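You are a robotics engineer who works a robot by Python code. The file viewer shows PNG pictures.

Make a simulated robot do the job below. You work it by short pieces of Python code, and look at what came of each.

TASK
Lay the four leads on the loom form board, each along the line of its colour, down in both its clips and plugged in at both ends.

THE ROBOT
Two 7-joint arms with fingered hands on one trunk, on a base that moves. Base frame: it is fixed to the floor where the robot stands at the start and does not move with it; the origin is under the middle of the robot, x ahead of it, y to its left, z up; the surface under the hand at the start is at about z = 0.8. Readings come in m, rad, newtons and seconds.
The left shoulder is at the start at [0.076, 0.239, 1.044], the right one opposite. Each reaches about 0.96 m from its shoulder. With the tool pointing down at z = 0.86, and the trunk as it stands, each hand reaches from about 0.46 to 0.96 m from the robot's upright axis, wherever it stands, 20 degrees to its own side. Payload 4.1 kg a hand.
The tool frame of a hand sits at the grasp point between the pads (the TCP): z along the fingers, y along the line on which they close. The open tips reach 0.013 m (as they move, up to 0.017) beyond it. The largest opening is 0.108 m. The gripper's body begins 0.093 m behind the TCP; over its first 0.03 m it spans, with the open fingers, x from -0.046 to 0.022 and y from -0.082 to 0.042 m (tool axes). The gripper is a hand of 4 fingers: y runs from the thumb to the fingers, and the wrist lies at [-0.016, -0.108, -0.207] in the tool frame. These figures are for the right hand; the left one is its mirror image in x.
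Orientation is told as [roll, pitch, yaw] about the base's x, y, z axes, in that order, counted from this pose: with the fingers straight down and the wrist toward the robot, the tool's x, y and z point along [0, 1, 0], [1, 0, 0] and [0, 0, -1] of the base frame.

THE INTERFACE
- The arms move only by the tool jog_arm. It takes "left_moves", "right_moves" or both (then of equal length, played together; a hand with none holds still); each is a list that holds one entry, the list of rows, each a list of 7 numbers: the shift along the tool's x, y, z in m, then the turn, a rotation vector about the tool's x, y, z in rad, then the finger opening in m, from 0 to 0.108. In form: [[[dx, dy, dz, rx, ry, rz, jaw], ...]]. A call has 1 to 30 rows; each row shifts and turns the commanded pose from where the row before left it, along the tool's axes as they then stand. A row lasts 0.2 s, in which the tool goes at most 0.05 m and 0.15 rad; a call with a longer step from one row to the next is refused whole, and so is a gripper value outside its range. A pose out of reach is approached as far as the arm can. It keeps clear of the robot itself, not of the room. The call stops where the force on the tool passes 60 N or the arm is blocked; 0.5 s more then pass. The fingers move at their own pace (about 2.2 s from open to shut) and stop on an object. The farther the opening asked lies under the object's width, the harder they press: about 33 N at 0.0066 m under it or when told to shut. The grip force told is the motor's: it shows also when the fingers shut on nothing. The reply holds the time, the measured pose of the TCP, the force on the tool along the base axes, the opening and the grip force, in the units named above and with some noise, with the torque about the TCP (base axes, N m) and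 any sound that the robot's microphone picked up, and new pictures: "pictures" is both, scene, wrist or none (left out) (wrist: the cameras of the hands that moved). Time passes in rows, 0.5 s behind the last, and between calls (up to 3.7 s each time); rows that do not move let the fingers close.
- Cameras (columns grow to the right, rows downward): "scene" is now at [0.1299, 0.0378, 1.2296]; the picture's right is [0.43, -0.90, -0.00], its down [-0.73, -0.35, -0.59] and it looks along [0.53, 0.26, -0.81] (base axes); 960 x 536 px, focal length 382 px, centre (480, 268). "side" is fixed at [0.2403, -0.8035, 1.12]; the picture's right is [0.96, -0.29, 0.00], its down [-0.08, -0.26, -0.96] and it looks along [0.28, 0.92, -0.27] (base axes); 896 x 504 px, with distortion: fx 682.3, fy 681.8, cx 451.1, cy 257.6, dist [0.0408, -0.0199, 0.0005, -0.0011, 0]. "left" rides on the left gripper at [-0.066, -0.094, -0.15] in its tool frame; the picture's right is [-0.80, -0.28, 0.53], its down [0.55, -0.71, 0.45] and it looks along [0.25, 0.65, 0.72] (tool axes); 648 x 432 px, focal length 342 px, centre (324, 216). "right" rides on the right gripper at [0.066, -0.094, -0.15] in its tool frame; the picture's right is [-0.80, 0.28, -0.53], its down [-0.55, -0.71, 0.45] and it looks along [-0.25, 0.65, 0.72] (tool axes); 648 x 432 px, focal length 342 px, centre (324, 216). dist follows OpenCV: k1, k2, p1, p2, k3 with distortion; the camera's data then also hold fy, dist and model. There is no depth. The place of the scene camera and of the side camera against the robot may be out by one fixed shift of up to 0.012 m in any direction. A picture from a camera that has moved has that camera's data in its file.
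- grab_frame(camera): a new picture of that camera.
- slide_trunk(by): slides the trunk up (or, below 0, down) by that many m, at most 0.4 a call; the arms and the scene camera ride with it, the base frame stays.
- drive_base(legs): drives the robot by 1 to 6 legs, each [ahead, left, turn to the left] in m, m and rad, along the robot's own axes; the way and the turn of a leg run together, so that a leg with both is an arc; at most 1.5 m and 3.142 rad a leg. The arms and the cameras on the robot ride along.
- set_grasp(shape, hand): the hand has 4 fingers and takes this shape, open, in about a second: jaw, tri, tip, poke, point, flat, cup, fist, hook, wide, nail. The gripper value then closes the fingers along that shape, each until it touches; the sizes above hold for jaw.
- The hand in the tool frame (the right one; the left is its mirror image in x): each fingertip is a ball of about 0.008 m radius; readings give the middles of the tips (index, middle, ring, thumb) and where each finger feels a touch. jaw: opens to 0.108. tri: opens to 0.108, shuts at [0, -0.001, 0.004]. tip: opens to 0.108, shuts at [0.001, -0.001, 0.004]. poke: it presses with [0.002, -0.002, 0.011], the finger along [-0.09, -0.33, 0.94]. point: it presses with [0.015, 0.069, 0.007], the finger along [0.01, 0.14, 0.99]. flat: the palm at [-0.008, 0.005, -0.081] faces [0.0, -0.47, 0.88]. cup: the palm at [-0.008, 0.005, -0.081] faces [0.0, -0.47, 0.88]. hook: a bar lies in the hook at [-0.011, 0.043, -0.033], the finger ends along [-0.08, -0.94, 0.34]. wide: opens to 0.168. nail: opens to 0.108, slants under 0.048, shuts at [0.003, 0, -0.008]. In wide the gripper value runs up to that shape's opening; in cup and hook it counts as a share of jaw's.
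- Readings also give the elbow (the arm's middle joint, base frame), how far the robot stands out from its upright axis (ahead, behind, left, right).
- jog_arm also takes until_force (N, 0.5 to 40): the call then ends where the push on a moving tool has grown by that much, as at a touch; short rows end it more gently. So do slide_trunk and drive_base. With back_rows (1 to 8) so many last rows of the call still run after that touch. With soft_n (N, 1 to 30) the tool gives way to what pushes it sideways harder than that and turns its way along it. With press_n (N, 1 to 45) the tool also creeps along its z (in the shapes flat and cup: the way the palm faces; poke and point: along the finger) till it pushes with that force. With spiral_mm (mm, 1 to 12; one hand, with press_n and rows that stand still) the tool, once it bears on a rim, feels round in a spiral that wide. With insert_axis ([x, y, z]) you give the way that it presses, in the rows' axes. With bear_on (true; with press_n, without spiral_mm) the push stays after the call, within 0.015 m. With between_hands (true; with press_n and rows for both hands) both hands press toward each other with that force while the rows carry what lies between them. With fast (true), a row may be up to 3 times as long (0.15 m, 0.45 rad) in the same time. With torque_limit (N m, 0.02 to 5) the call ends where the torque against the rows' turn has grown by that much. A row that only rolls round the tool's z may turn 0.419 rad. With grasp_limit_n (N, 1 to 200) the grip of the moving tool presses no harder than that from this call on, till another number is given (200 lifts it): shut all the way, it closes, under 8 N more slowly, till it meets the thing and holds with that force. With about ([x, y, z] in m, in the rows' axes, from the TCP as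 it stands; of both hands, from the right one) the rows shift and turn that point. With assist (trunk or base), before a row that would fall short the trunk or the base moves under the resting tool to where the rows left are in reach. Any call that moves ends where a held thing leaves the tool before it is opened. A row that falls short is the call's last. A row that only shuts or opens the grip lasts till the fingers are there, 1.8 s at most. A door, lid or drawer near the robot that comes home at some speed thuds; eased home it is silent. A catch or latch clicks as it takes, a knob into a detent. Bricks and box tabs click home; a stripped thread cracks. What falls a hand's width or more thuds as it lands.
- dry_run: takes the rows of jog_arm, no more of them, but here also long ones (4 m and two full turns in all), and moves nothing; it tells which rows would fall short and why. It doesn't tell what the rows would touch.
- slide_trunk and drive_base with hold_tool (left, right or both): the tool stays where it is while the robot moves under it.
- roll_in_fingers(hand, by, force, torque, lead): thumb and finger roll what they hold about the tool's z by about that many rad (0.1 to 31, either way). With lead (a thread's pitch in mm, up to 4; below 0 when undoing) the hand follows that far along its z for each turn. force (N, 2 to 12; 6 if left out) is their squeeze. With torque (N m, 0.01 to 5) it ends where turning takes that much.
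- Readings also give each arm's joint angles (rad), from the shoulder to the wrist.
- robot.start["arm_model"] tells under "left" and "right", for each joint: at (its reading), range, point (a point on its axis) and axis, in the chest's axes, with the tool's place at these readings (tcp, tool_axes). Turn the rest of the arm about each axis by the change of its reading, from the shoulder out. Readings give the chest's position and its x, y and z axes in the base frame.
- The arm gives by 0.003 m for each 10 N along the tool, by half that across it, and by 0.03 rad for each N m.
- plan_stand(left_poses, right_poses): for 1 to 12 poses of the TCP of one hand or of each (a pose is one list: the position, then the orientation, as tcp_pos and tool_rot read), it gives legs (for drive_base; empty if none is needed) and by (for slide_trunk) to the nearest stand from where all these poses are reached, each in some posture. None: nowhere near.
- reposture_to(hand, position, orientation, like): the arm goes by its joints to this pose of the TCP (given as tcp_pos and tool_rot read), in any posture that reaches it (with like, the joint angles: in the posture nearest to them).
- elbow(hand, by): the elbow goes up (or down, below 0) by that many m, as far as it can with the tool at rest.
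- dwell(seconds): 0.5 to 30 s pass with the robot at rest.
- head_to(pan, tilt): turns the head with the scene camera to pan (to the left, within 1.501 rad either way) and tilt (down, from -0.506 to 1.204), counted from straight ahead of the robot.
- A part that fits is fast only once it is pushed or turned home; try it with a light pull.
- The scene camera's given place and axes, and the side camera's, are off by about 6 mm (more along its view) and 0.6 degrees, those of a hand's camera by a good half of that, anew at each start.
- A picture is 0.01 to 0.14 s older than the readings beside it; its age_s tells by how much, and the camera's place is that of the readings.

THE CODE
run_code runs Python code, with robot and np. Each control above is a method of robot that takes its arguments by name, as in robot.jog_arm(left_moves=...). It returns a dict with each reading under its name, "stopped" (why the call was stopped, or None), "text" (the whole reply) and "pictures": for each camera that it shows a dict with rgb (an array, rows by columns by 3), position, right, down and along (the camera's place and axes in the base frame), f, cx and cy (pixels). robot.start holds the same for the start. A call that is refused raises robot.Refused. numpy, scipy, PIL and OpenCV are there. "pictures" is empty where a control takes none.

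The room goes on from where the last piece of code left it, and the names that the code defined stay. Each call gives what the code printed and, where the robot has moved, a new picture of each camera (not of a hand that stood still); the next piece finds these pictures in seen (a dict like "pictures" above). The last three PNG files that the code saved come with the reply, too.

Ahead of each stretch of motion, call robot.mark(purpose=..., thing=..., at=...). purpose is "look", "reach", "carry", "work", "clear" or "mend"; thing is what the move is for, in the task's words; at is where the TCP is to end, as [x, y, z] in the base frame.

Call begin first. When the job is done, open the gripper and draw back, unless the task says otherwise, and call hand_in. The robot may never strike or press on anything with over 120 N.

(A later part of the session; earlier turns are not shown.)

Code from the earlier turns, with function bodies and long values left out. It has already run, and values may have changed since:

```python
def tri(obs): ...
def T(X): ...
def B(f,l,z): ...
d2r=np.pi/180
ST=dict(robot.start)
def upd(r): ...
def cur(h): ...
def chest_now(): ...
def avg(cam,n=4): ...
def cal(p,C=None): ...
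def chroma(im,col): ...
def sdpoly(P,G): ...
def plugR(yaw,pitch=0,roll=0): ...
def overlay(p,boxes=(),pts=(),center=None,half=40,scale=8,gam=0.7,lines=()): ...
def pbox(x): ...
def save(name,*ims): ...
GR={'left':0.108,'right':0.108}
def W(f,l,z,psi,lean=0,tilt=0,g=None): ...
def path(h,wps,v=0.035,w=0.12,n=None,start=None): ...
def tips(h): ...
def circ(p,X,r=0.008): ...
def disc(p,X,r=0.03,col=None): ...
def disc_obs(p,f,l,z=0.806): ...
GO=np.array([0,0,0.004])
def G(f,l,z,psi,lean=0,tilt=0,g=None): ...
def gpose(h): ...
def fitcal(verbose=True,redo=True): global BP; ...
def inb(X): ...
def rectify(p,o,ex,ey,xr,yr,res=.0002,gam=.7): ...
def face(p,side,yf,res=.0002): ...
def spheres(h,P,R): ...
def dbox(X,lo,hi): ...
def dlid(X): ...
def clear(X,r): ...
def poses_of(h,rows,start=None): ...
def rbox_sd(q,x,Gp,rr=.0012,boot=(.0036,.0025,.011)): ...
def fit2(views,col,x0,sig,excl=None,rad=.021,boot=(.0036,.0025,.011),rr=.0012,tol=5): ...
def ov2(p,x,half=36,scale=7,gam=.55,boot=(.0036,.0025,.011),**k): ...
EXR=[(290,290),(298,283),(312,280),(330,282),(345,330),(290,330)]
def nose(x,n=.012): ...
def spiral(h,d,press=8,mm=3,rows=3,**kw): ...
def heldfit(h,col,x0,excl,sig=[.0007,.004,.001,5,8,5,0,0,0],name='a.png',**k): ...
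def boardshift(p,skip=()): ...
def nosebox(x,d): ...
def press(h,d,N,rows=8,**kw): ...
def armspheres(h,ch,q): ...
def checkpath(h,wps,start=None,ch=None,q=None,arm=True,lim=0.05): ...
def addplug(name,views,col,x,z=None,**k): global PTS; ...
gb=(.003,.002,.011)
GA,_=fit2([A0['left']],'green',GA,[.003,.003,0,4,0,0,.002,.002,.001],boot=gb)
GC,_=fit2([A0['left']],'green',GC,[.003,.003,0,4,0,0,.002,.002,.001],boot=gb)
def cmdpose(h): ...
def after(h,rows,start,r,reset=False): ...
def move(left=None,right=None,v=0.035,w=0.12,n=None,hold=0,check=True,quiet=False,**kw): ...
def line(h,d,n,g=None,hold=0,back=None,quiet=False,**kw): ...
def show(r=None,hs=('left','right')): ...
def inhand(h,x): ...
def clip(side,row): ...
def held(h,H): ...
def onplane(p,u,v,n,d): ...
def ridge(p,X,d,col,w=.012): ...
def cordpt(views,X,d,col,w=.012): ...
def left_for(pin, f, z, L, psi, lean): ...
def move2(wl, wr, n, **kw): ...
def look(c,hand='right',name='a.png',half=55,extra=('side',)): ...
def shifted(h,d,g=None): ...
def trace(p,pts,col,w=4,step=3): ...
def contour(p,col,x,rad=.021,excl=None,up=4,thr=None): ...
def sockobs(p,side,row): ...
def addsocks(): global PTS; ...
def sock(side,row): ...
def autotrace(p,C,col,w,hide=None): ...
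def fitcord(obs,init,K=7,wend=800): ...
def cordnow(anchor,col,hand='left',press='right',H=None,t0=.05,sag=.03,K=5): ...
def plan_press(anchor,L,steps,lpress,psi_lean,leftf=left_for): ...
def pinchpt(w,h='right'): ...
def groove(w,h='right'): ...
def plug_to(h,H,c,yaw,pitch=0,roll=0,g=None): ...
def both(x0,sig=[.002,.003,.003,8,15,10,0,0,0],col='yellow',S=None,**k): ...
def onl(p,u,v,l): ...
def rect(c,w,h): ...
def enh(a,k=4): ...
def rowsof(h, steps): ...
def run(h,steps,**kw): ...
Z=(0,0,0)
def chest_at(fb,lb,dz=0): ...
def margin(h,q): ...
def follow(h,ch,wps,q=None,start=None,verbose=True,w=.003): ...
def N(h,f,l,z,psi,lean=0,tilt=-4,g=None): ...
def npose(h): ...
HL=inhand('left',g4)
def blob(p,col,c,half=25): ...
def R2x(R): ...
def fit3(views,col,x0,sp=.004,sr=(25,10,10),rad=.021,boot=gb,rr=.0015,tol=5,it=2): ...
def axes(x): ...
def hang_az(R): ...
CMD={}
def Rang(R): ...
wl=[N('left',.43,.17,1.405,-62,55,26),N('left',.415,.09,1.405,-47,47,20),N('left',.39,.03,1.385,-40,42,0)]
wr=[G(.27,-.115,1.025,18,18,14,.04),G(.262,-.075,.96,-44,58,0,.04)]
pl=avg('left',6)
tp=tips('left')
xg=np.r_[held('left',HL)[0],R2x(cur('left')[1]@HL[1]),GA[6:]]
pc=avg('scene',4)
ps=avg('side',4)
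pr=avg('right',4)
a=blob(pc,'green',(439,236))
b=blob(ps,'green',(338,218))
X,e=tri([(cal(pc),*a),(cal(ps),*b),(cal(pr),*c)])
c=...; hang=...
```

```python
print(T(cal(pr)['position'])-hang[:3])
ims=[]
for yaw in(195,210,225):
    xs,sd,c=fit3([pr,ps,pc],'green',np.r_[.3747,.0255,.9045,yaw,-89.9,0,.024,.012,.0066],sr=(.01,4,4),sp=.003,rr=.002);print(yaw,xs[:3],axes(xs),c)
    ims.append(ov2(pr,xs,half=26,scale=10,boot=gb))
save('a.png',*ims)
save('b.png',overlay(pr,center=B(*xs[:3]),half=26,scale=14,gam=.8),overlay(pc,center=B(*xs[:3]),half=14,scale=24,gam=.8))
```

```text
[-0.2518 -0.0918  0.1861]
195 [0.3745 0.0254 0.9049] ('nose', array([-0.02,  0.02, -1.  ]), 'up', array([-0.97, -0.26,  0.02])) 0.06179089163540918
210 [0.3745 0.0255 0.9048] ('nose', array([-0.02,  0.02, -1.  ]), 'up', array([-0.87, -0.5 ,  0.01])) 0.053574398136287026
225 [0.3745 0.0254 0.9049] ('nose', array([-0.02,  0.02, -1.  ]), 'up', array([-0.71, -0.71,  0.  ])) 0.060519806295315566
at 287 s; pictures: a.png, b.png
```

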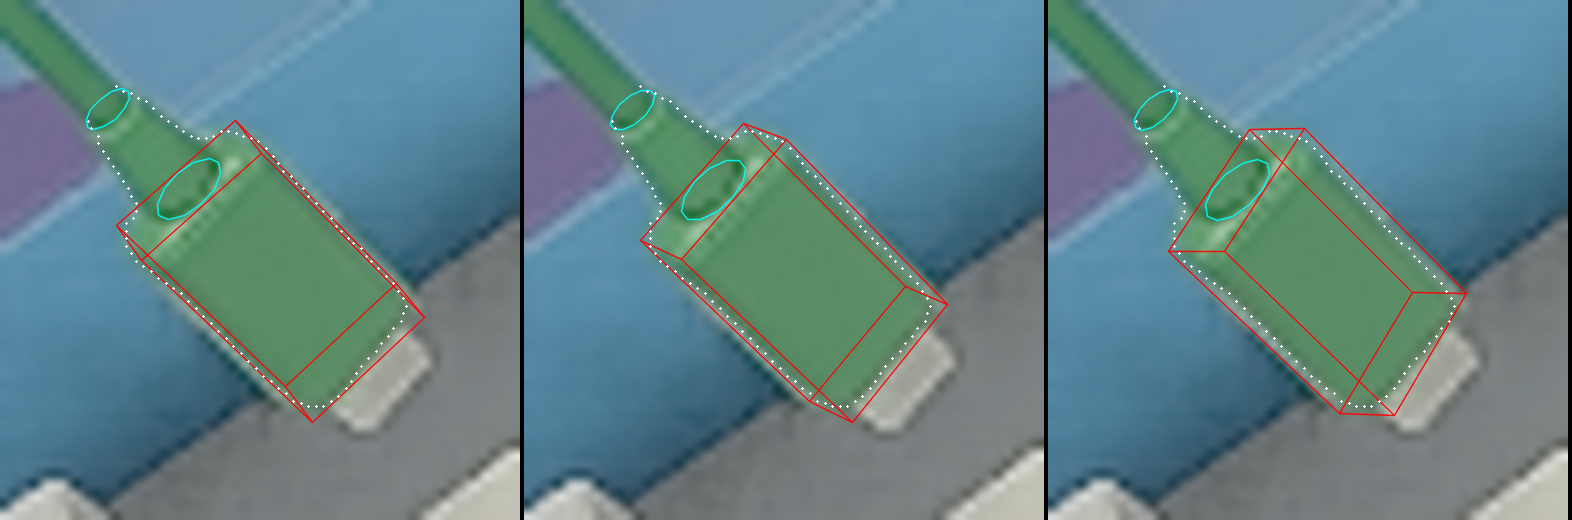

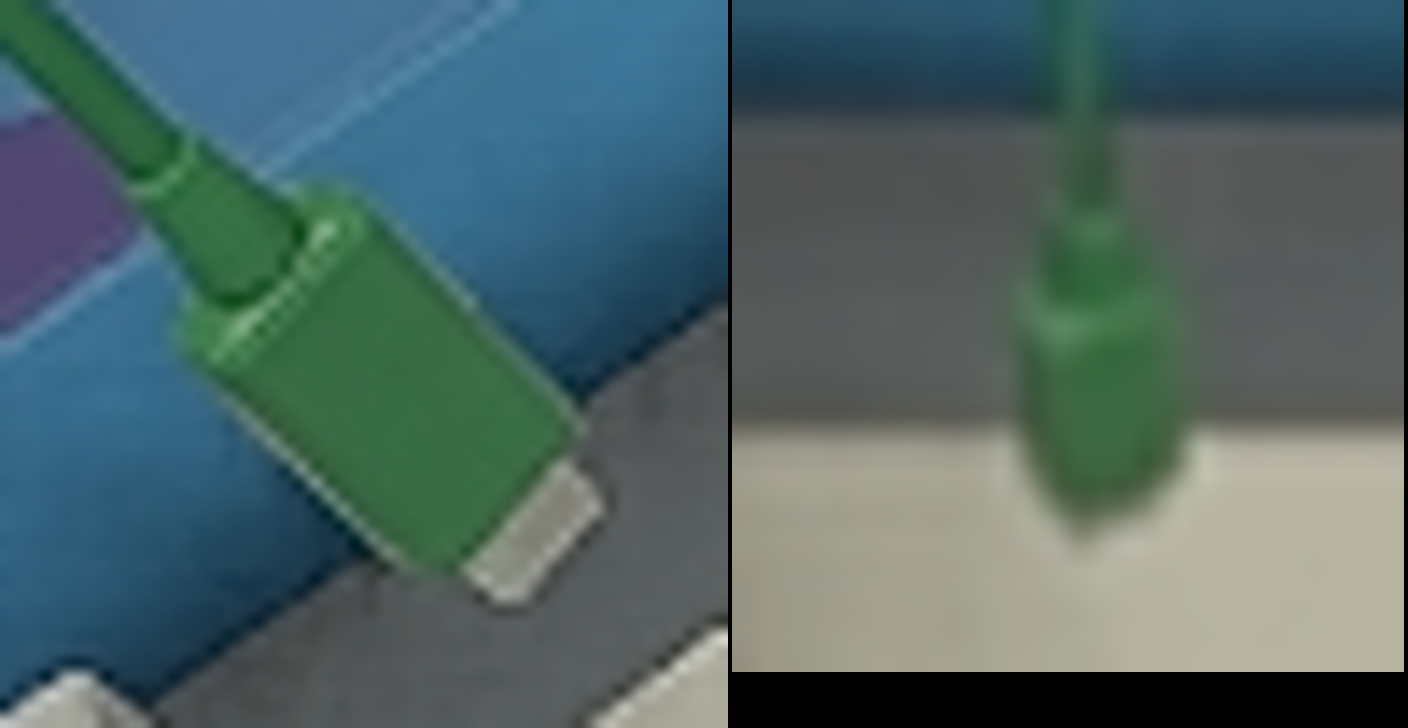

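```python
hang=np.r_[.3745,.0255,.9048,207,-89.9,0,.024,.012,.0066]
a_=207*d2r;u_=np.array([np.cos(a_),np.sin(a_)])
wr=[G(.3745+.04*u_[0],.0255+.04*u_[1],.922,-62,62,0,.034),G(.3745,.0255,.9063,-63,62,0,.03)]
follow('right',chest_now(),wr)
r=move(right=wr,v=.025,hold=1)
show(None,('left',))
pc=avg('scene',3);ps=avg('side',3);pr=avg('right',4);pl=avg('left',2);pr['excl']=EXR
tp=tips('right');print(T(tp),T((tp[0]+tp[3])/2))
xs,sd,c=fit3([pr,ps,pc],'green',hang,sr=(10,4,4),sp=.003,rr=.002,tol=6);print(xs[:3],axes(xs),c)
save('a.png',ov2(pr,xs,half=50,scale=7,boot=gb,pts=[tp[0],tp[3]]),ov2(pc,xs,half=25,scale=12,boot=gb,pts=[tp[0],tp[3]]))
save('b.png',ov2(ps,xs,half=30,scale=10,boot=gb,pts=[tp[0],tp[3]]),overlay(pl,center=cur('left')[0],half=45,scale=7,gam=.5))
```

```text
[0.336 0.006 0.924] err 0.0000 marg 0.25 q [ 0.09 -0.15 -0.86  1.51 -1.18 -1.25  2.55] elb [-0.11 -0.21  0.94] {}
[0.371 0.024 0.908] err 0.0000 marg 0.21 q [ 0.19 -0.2  -0.82  1.34 -1.17 -1.23  2.64] elb [-0.07 -0.19  0.95] {}
{'left_touch': [[-0.0007, 0.0079, -0.0059], None, None, [0.0016, -0.007, -0.0014]]}
right G [0.3767 0.0242 0.9064] [-63.1  62.3  -0.2] F [-0.1 -1.   0.7] w 0.031 gf 0.1 q [ 0.37 -0.03 -1.08  1.4  -0.9  -1.48  2.77] elb [-0.01 -0.24  0.95]
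left G [0.397  0.0376 1.38  ] [-40.3  42.2   0.1] F [ 0.1 -0.8 -1. ] w 0.0109 gf 2.9 q [ 2.53  0.94 -2.13  2.19  1.14 -0.92  0.95] elb [0.05 0.3  1.65]
[[0.3853 0.0035 0.9074]
 [0.3261 0.0068 0.9229]
 [0.3111 0.0045 0.9109]
 [0.3664 0.0452 0.9051]] [0.3759 0.0243 0.9063]
[0.3755 0.0215 0.9033] ('nose', array([-0.06,  0.04, -1.  ]), 'up', array([-0.91, -0.42,  0.03])) 0.10799081312585332
at 289 s; pictures: scene, right, side, a.png, b.png
```

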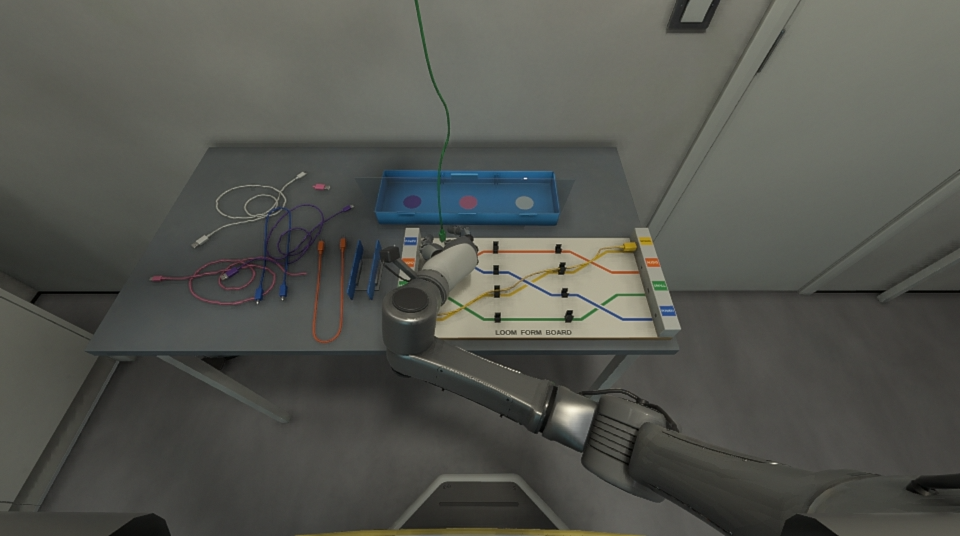

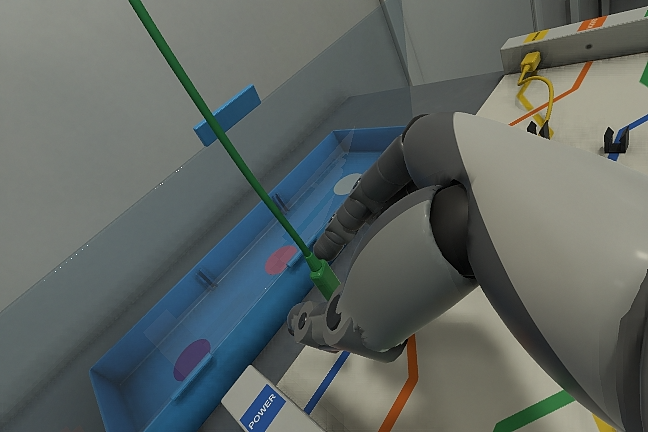

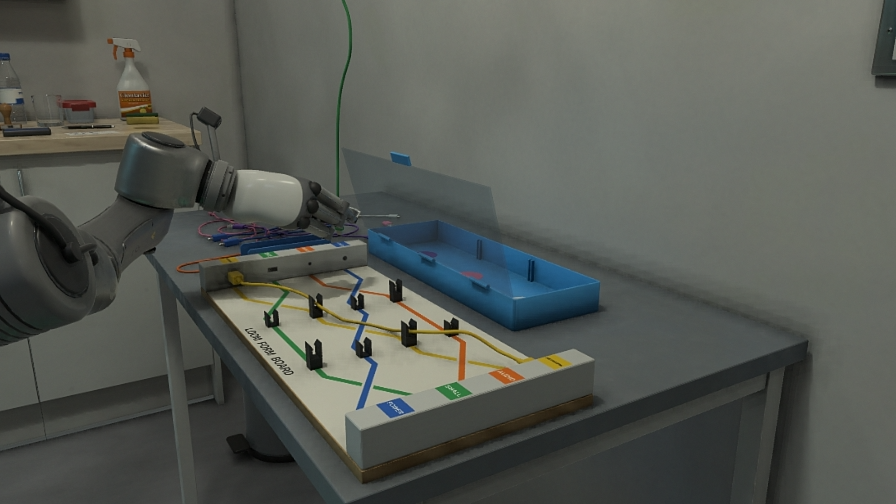

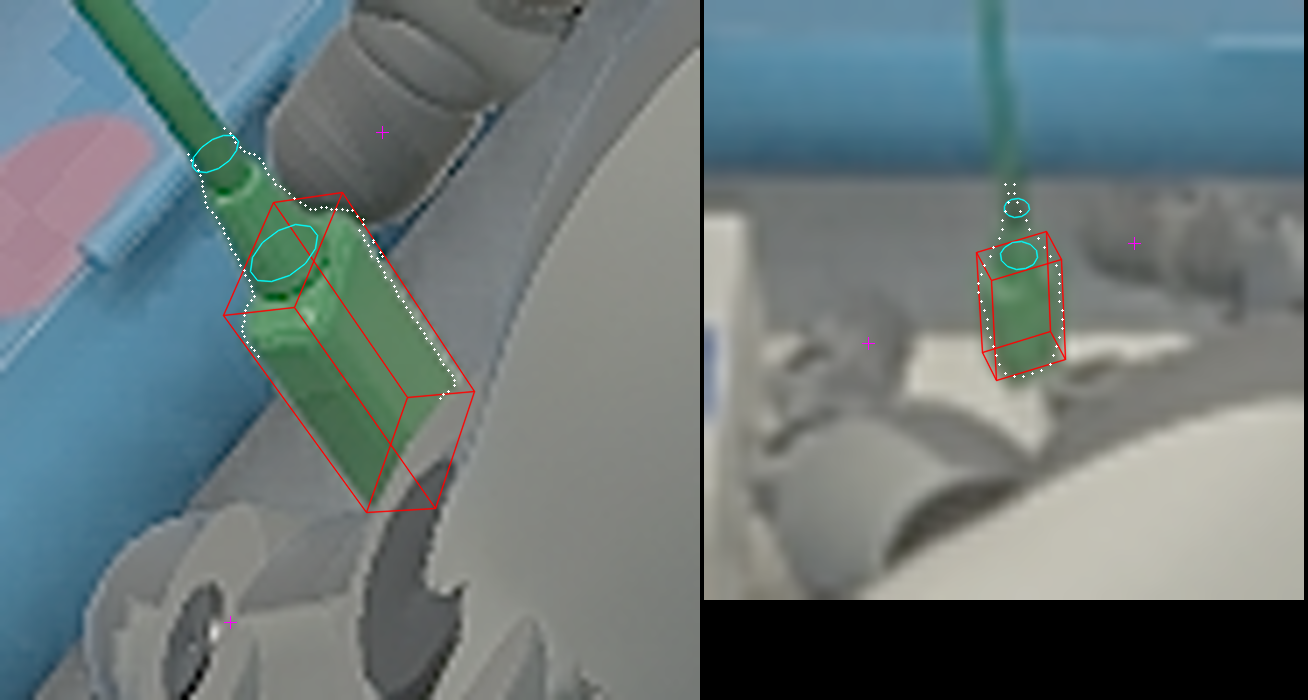

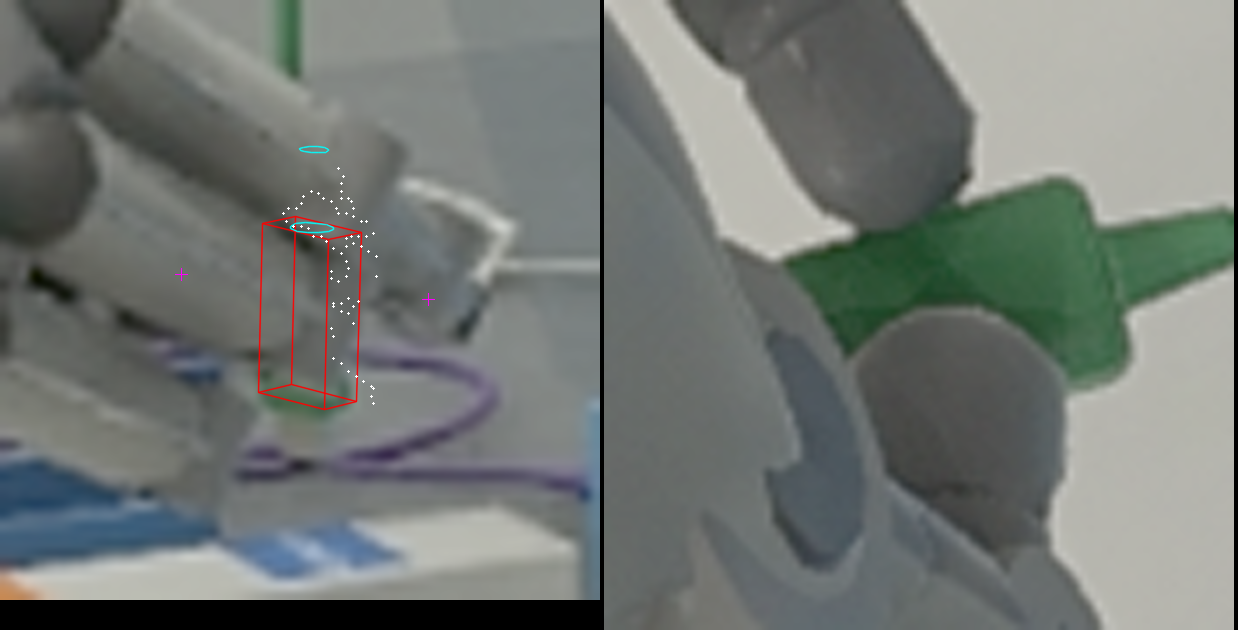

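```python
pc=avg('scene',4);pr=avg('right',6);pr['excl']=EXR
def rel(h,x):
    # plug centre and axes in the tool frame, from the camera's own pose so that noise in the readings cancels
    p=PL[h];cam={'left':(np.array([-0.066,-0.094,-0.15])),'right':np.array([0.066,-0.094,-0.15])}[h]
    Mt={'left':np.array([[-0.80,-0.28,0.53],[0.55,-0.71,0.45],[0.25,0.65,0.72]]),'right':np.array([[-0.80,0.28,-0.53],[-0.55,-0.71,0.45],[-0.25,0.65,0.72]])}[h]
    return None
poses=[]
for i in range(8):
    upd(robot.grab_frame(camera='right'));poses.append(cur('right')[0])
print(np.std(poses,0),T(np.mean(poses,0)+cur('right')[1]@GO))
xs,sd,c=fit3([pr,pc],'green',hang,sr=(10,4,4),sp=.003,rr=.002,tol=6);print(xs[:3],axes(xs),c,sd)
P=np.mean(poses,0);R=cur('right')[1];print('in tool',R.T@(B(*xs[:3])-P),ST['right_fingertips'])
save('a.png',ov2(pr,xs,half=50,scale=7,boot=gb,pts=[tp[0],tp[3]]),ov2(pc,xs,half=25,scale=12,boot=gb,pts=[tp[0],tp[3]]))
```

```text
[0. 0. 0.] [0.3767 0.0242 0.9064]
[0.3753 0.0215 0.9043] ('nose', array([ 0.  ,  0.02, -1.  ]), 'up', array([-0.9 , -0.44, -0.01])) 0.07826185289968587 [0.0008 0.0003 0.0007 4.2688 1.2843 1.4727]
in tool [-0.0031  0.0019  0.0029] [[0.0001, 0.0225, 0.0035], [-0.0101, -0.0036, -0.051], [-0.0275, -0.0078, -0.0585], [-0.0011, -0.0234, 0.0033]]
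at 289 s; pictures: a.png
```

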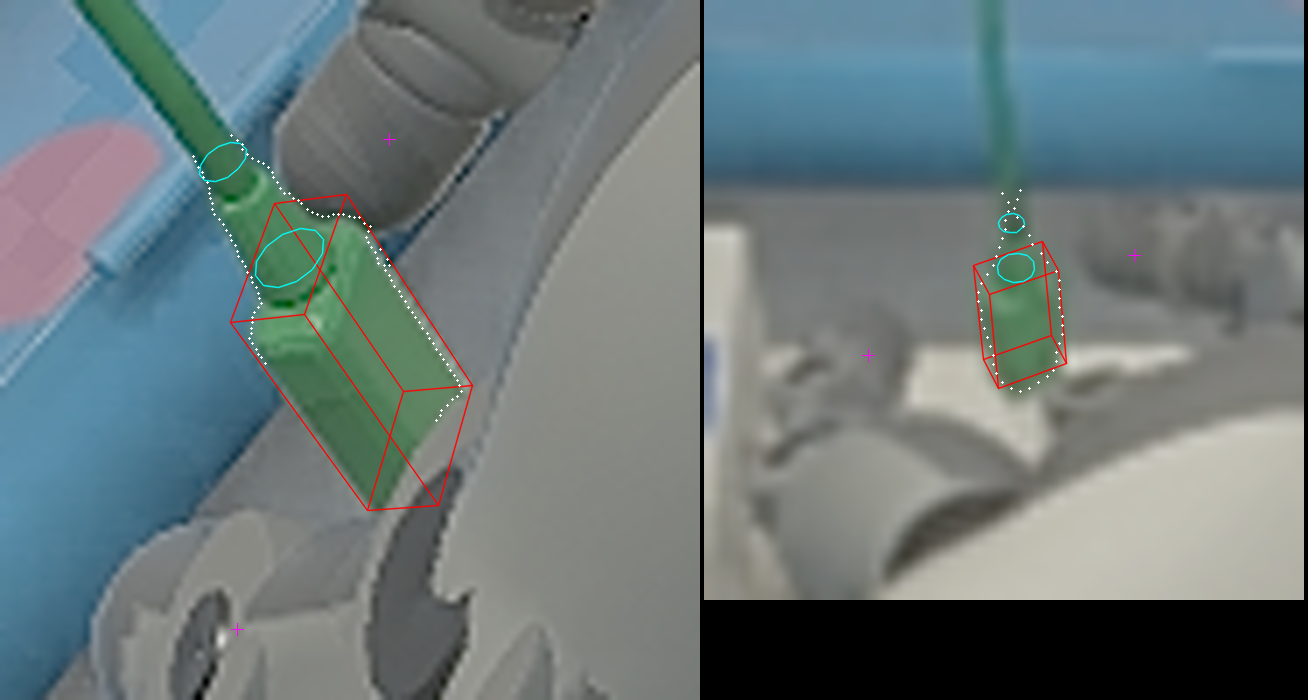

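```python
rows=[[0.,0.0018,0.0008,0.,0.,0.,0.022],[0.]*6+[0.004],[0.]*6+[0.004],[0.]*6+[0.004]]
st=cmdpose('right');r=upd(robot.jog_arm(right_moves=[rows],grasp_limit_n=14));GR['right']=.004;after('right',rows,st,r);show(r)
print(ST['right_fingertips'],r.get('right_touch'))
pc=avg('scene',4);pr=avg('right',6);pr['excl']=EXR;tp=tips('right')
xs,sd,c=fit3([pr,pc],'green',xs,sr=(10,4,4),sp=.003,rr=.002,tol=6);print(xs[:3],axes(xs),c,sd)
print('in tool',inhand('right',xs))
save('a.png',ov2(pr,xs,half=50,scale=7,boot=gb,pts=[tp[0],tp[3]]),ov2(pc,xs,half=25,scale=12,boot=gb,pts=[tp[0],tp[3]]))
```

```text
STOPPED stopped in row 4 (right hand): the held thing left the tool; the commanded pose is now the meas
{'left_touch': [[-0.0011, 0.0078, -0.0043], None, None, [0.0021, -0.0073, -0.0007]]}
left G [0.397  0.0375 1.3799] [-40.3  42.2   0.1] F [-0.1  0.1 -0.2] w 0.0099 gf 3.2 q [ 2.53  0.94 -2.13  2.19  1.14 -0.92  0.95] elb [0.05 0.3  1.65]
right G [0.3772 0.0237 0.9068] [-63.   62.2  -0.3] F [ 0.1 -0.2 -0.2] w 0.0061 gf 14.3 q [ 0.37 -0.03 -1.07  1.4  -0.9  -1.47  2.77] elb [-0.01 -0.24  0.95]
[[0.0017, 0.0061, 0.0036], [-0.0091, -0.0032, -0.0596], [-0.027, -0.0068, -0.0681], [0.0023, -0.0047, 0.0013]] None
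[0.3751 0.0184 0.9023] ('nose', array([-0.05,  0.02, -1.  ]), 'up', array([-0.9 , -0.43,  0.04])) 0.10424702745763917 [0.001  0.0004 0.0014 8.4426 2.4519 2.0889]
in tool (array([-0.006 ,  0.0039,  0.0026]), array([[-0.9014, -0.0402, -0.4311],
       [-0.0631,  0.9972,  0.039 ],
       [ 0.4284,  0.0623, -0.9015]]))
at 294 s; pictures: scene, right, side, a.png
```

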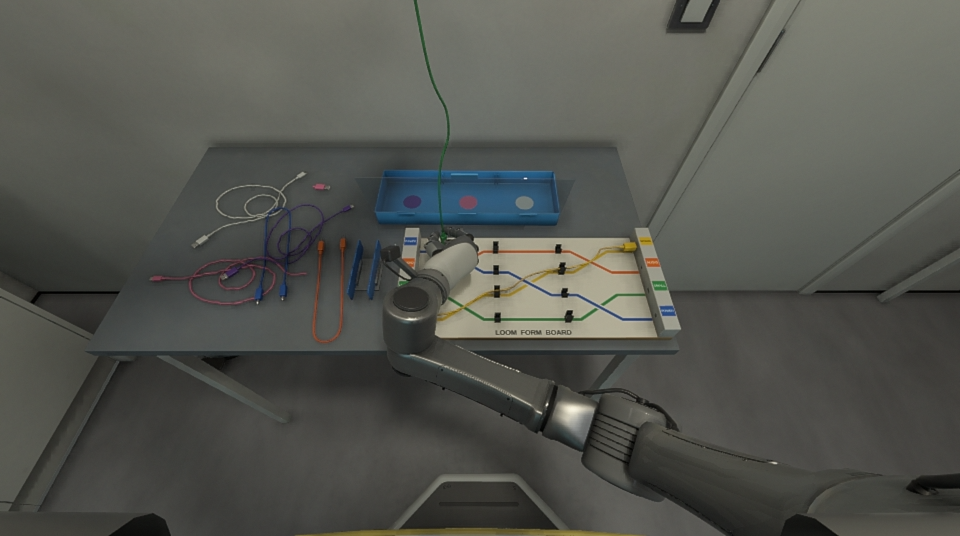

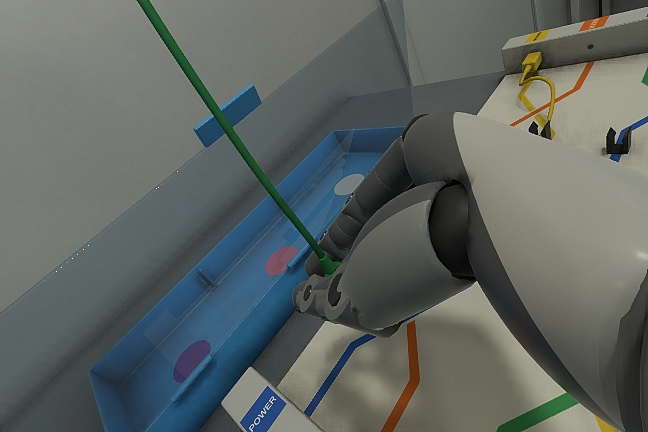

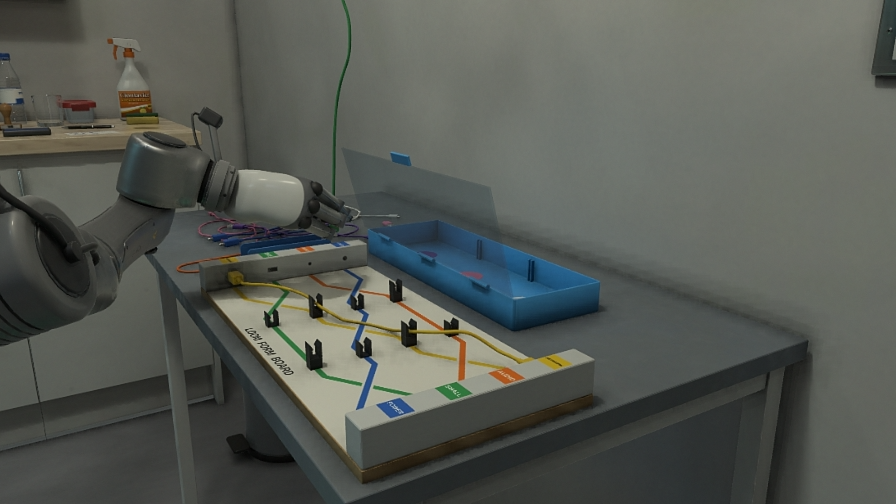

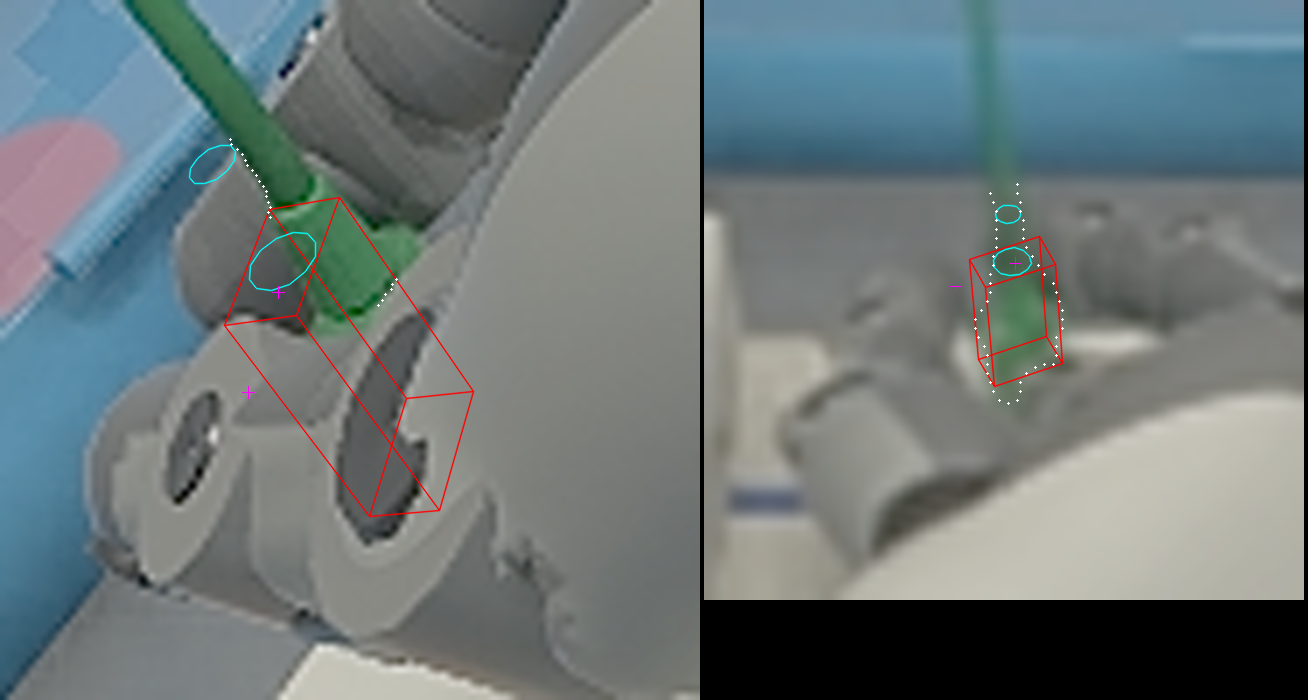

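```python
robot.mark(purpose='mend',thing='green lead, small plug: pinch again',at=[float(v) for v in cur('right')[0]])
CMD['right']=None
r=run('right',[(Z,.024),(Z,.024),(Z,.024)])
show(None,('left',))
```

```text
{'left_touch': [[0.0003, 0.0081, -0.004], None, None, [0.0025, -0.0068, -0.0008]]}
right G [0.3772 0.0237 0.9068] [-63.   62.2  -0.3] F [ 0.1  0.1 -0.1] w 0.0204 gf 0.1 q [ 0.37 -0.03 -1.07  1.4  -0.9  -1.47  2.77] elb [-0.01 -0.24  0.95]
left G [0.397  0.0375 1.3799] [-40.3  42.2   0.1] F [-0.2 -0.  -0.5] w 0.01 gf 2.9 q [ 2.53  0.94 -2.13  2.19  1.14 -0.92  0.95] elb [0.05 0.3  1.65]
at 296 s; pictures: scene, right, side
```

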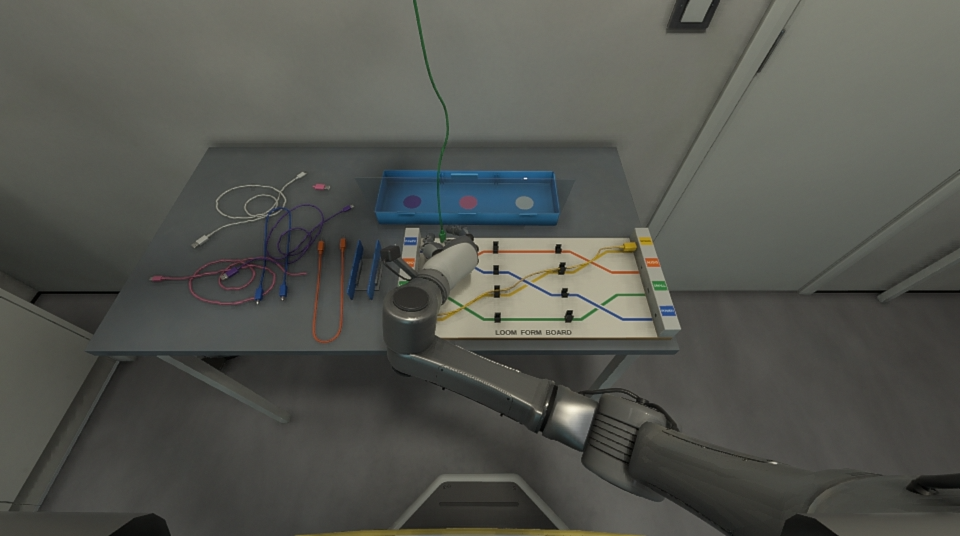

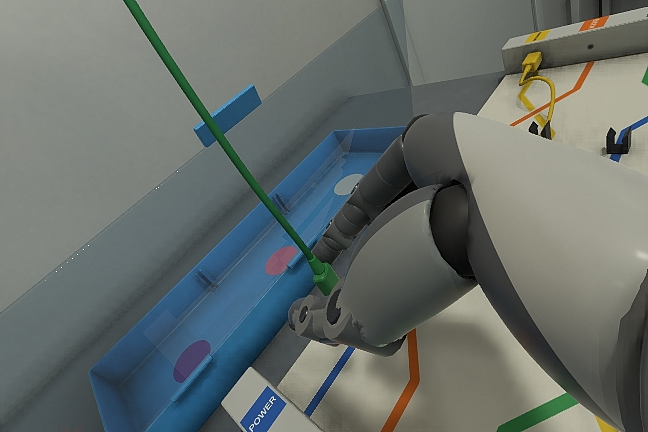

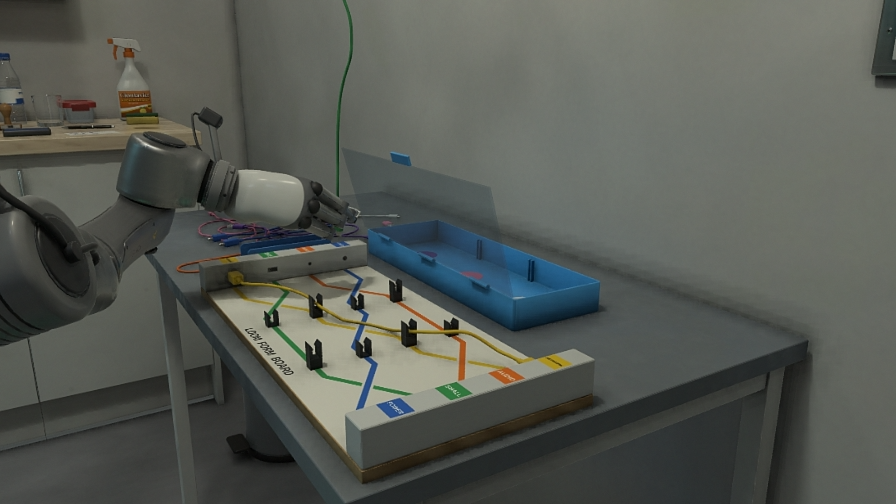

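```python
pc=avg('scene',5);pr=avg('right',6);pr['excl']=EXR;tp=tips('right');print(ST['right_fingertips'])
for yaw in(180,207,235):
    h0=hang.copy();h0[3]=yaw;h0[:3]=[.3753,.0225,.9043]
    x_,sd,c=fit3([pr,pc],'green',h0,sr=(15,4,4),sp=.003,rr=.002,tol=6);print(x_[:3],axes(x_),c,sd)
    if yaw==207: xs=x_;A=[ov2(pr,xs,half=50,scale=7,boot=gb,pts=[tp[0],tp[3]]),ov2(pc,xs,half=25,scale=12,boot=gb,pts=[tp[0],tp[3]])]
print('in tool',inhand('right',xs))
save('a.png',*A);save('b.png',overlay(pr,center=B(*xs[:3]),half=36,scale=11,gam=.8),overlay(pc,center=B(*xs[:3]),half=18,scale=22,gam=.8))
```

```text
[[0.0005, 0.0196, 0.0052], [-0.0089, -0.0046, -0.0515], [-0.0266, -0.0083, -0.0603], [-0.0004, -0.0196, 0.0037]]
[0.3738 0.0212 0.904 ] ('nose', array([-0.03,  0.04, -1.  ]), 'up', array([-0.98, -0.19,  0.02])) 0.07337876576627445 [0.0008 0.0004 0.0008 7.5238 2.086  1.2551]
[0.3729 0.0209 0.9041] ('nose', array([-0.03,  0.01, -1.  ]), 'up', array([-0.88, -0.48,  0.02])) 0.06793813293441545 [0.0008 0.0003 0.0007 3.9781 1.621  1.7729]
[0.3736 0.021  0.9047] ('nose', array([-0.03,  0.03, -1.  ]), 'up', array([-0.7 , -0.72,  0.  ])) 0.07911829435713377 [0.0009 0.0004 0.0008 4.2184 1.2008 2.2618]
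in tool (array([-0.0047,  0.0008,  0.0008]), array([[-0.8937, -0.0051, -0.4486],
       [-0.0522,  0.9943,  0.0927],
       [ 0.4456,  0.1063, -0.8889]]))
at 296 s; pictures: a.png, b.png
```

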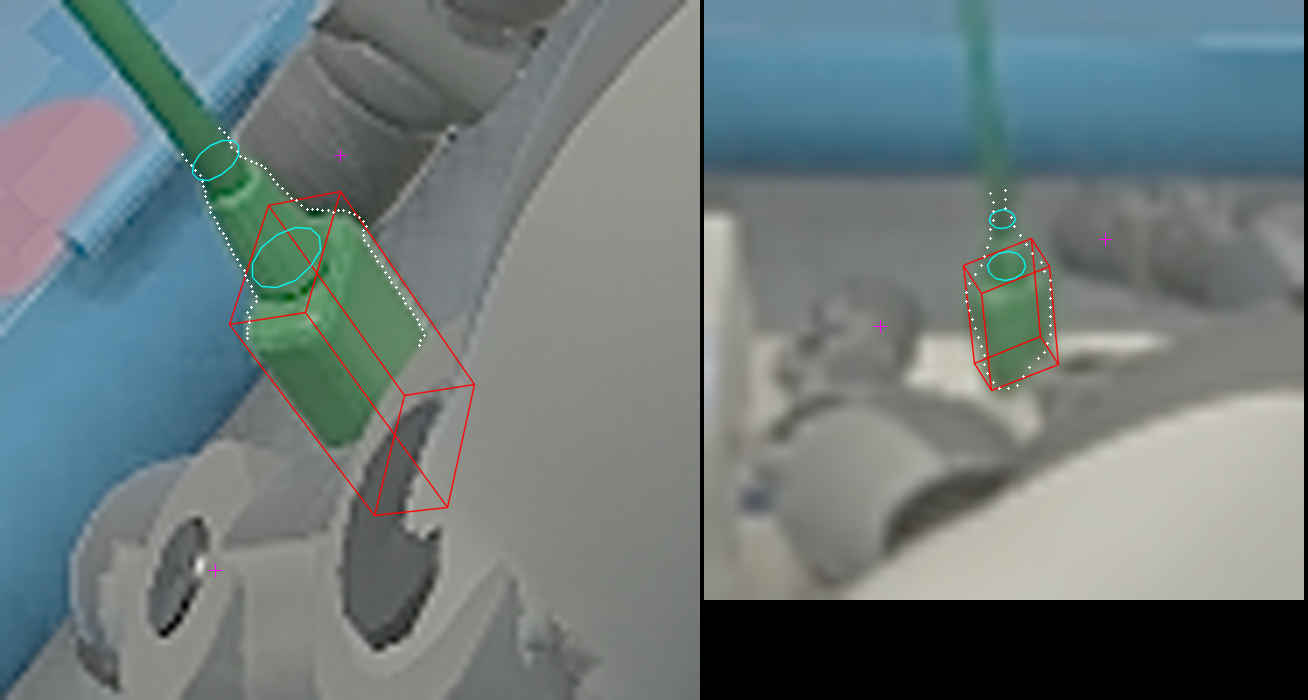

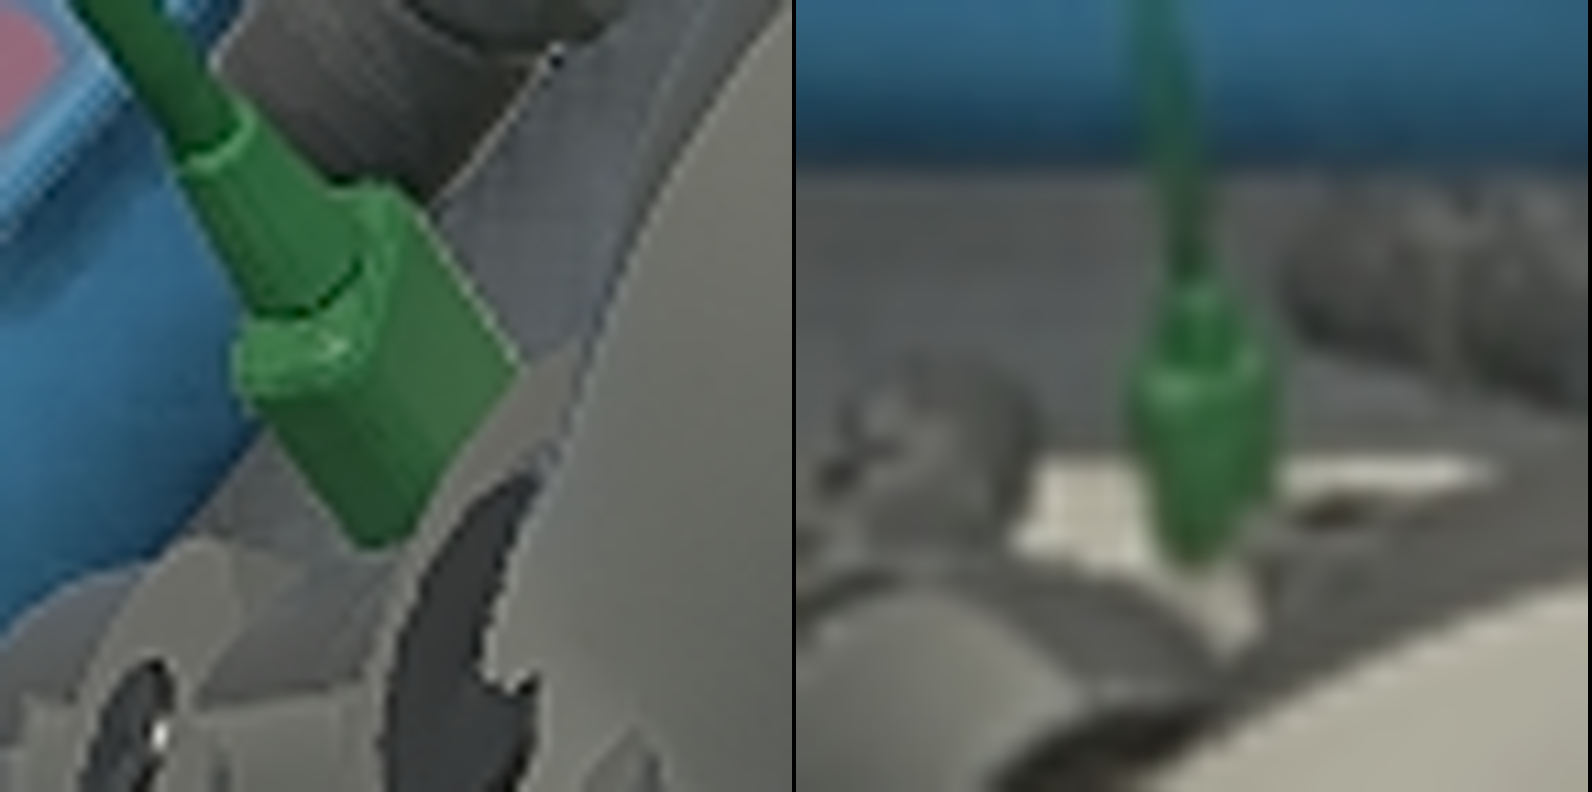

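```python
R=cur('right')[1];up=T(plugR(*xs[3:6])[:,2]);yv=T(R[:,1])
d=up*.0046+yv*.0006
r=run('right',[(d/2,.024),(d/2,.024),(Z,.024)])
```

```text
{'left_touch': [[-0.0008, 0.0081, -0.004], None, None, [0.0016, -0.0067, -0.0008]]}
right G [0.3738 0.0223 0.9069] [-63.   62.2  -0.3] F [-0.5  0.1  0.1] w 0.0204 gf 0.1 q [ 0.36 -0.02 -1.07  1.41 -0.91 -1.48  2.77] elb [-0.01 -0.25  0.96]
at 297 s; pictures: scene, right, side
```

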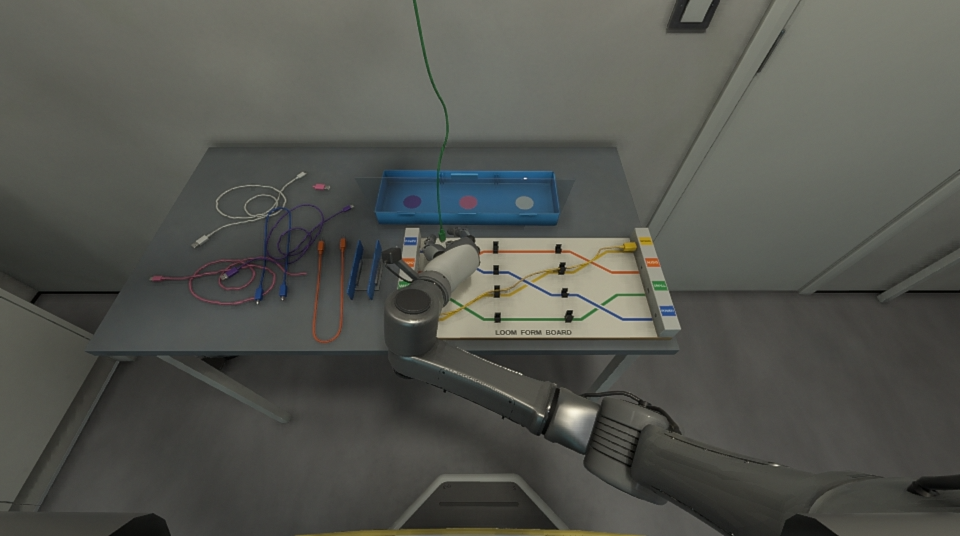

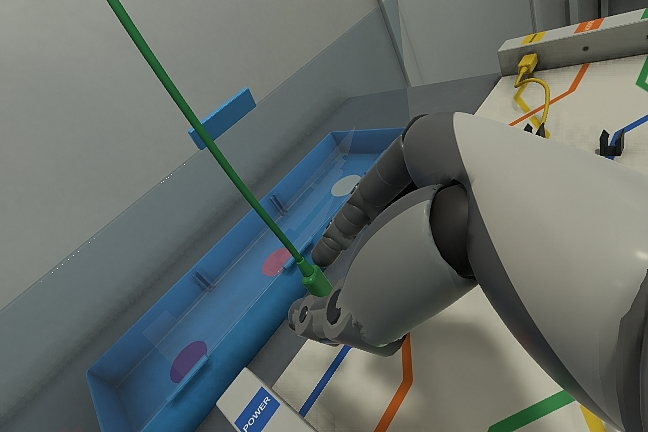

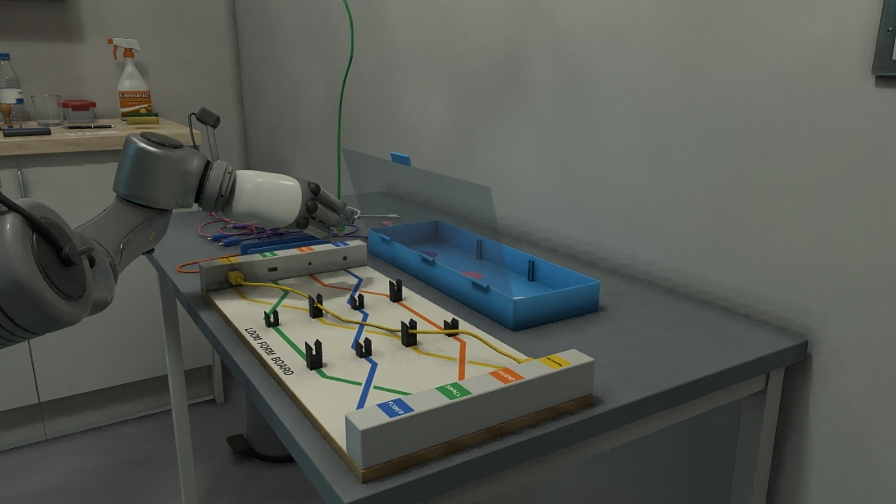

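```python
pc=avg('scene',5);pr=avg('right',6);ps=avg('side',5);pr['excl']=EXR;tp=tips('right');print(ST['right_fingertips'])
xs,sd,c=fit3([pr,pc],'green',xs,sr=(15,4,4),sp=.003,rr=.002,tol=6);print(xs[:3],axes(xs),c,sd)
def rel(h,x):
    H=inhand(h,x);t=np.array(ST[h+'_fingertips']);o=H[1].T@(H[0]-(t[0]+t[3])/2);ln=H[1].T@(t[0]-t[3]);ln/=np.linalg.norm(ln)
    print('plug centre from the tips (nose, side, up) mm',np.round(o*1e3,1),'tip line in plug axes',np.round(ln,2))
rel('right',xs)
save('a.png',ov2(pr,xs,half=50,scale=7,boot=gb,pts=[tp[0],tp[3]]),ov2(pc,xs,half=25,scale=12,boot=gb,pts=[tp[0],tp[3]]))
save('b.png',ov2(ps,xs,half=25,scale=14,boot=gb,pts=[tp[0],tp[3]]),overlay(ps,center=B(*xs[:3]),half=25,scale=14))
```

```text
[[0.0005, 0.0196, 0.0052], [-0.0089, -0.0046, -0.0515], [-0.0266, -0.0083, -0.0603], [-0.0004, -0.0196, 0.0037]]
[0.3759 0.0224 0.9035] ('nose', array([-0.06,  0.03, -1.  ]), 'up', array([-0.9 , -0.43,  0.04])) 0.06608457014645569 [0.0009 0.0003 0.0008 4.342  1.8027 1.8402]
plug centre from the tips (nose, side, up) mm [ 3.2  1.  -1.6] tip line in plug axes [-0.08  1.   -0.01]
at 297 s; pictures: a.png, b.png
```

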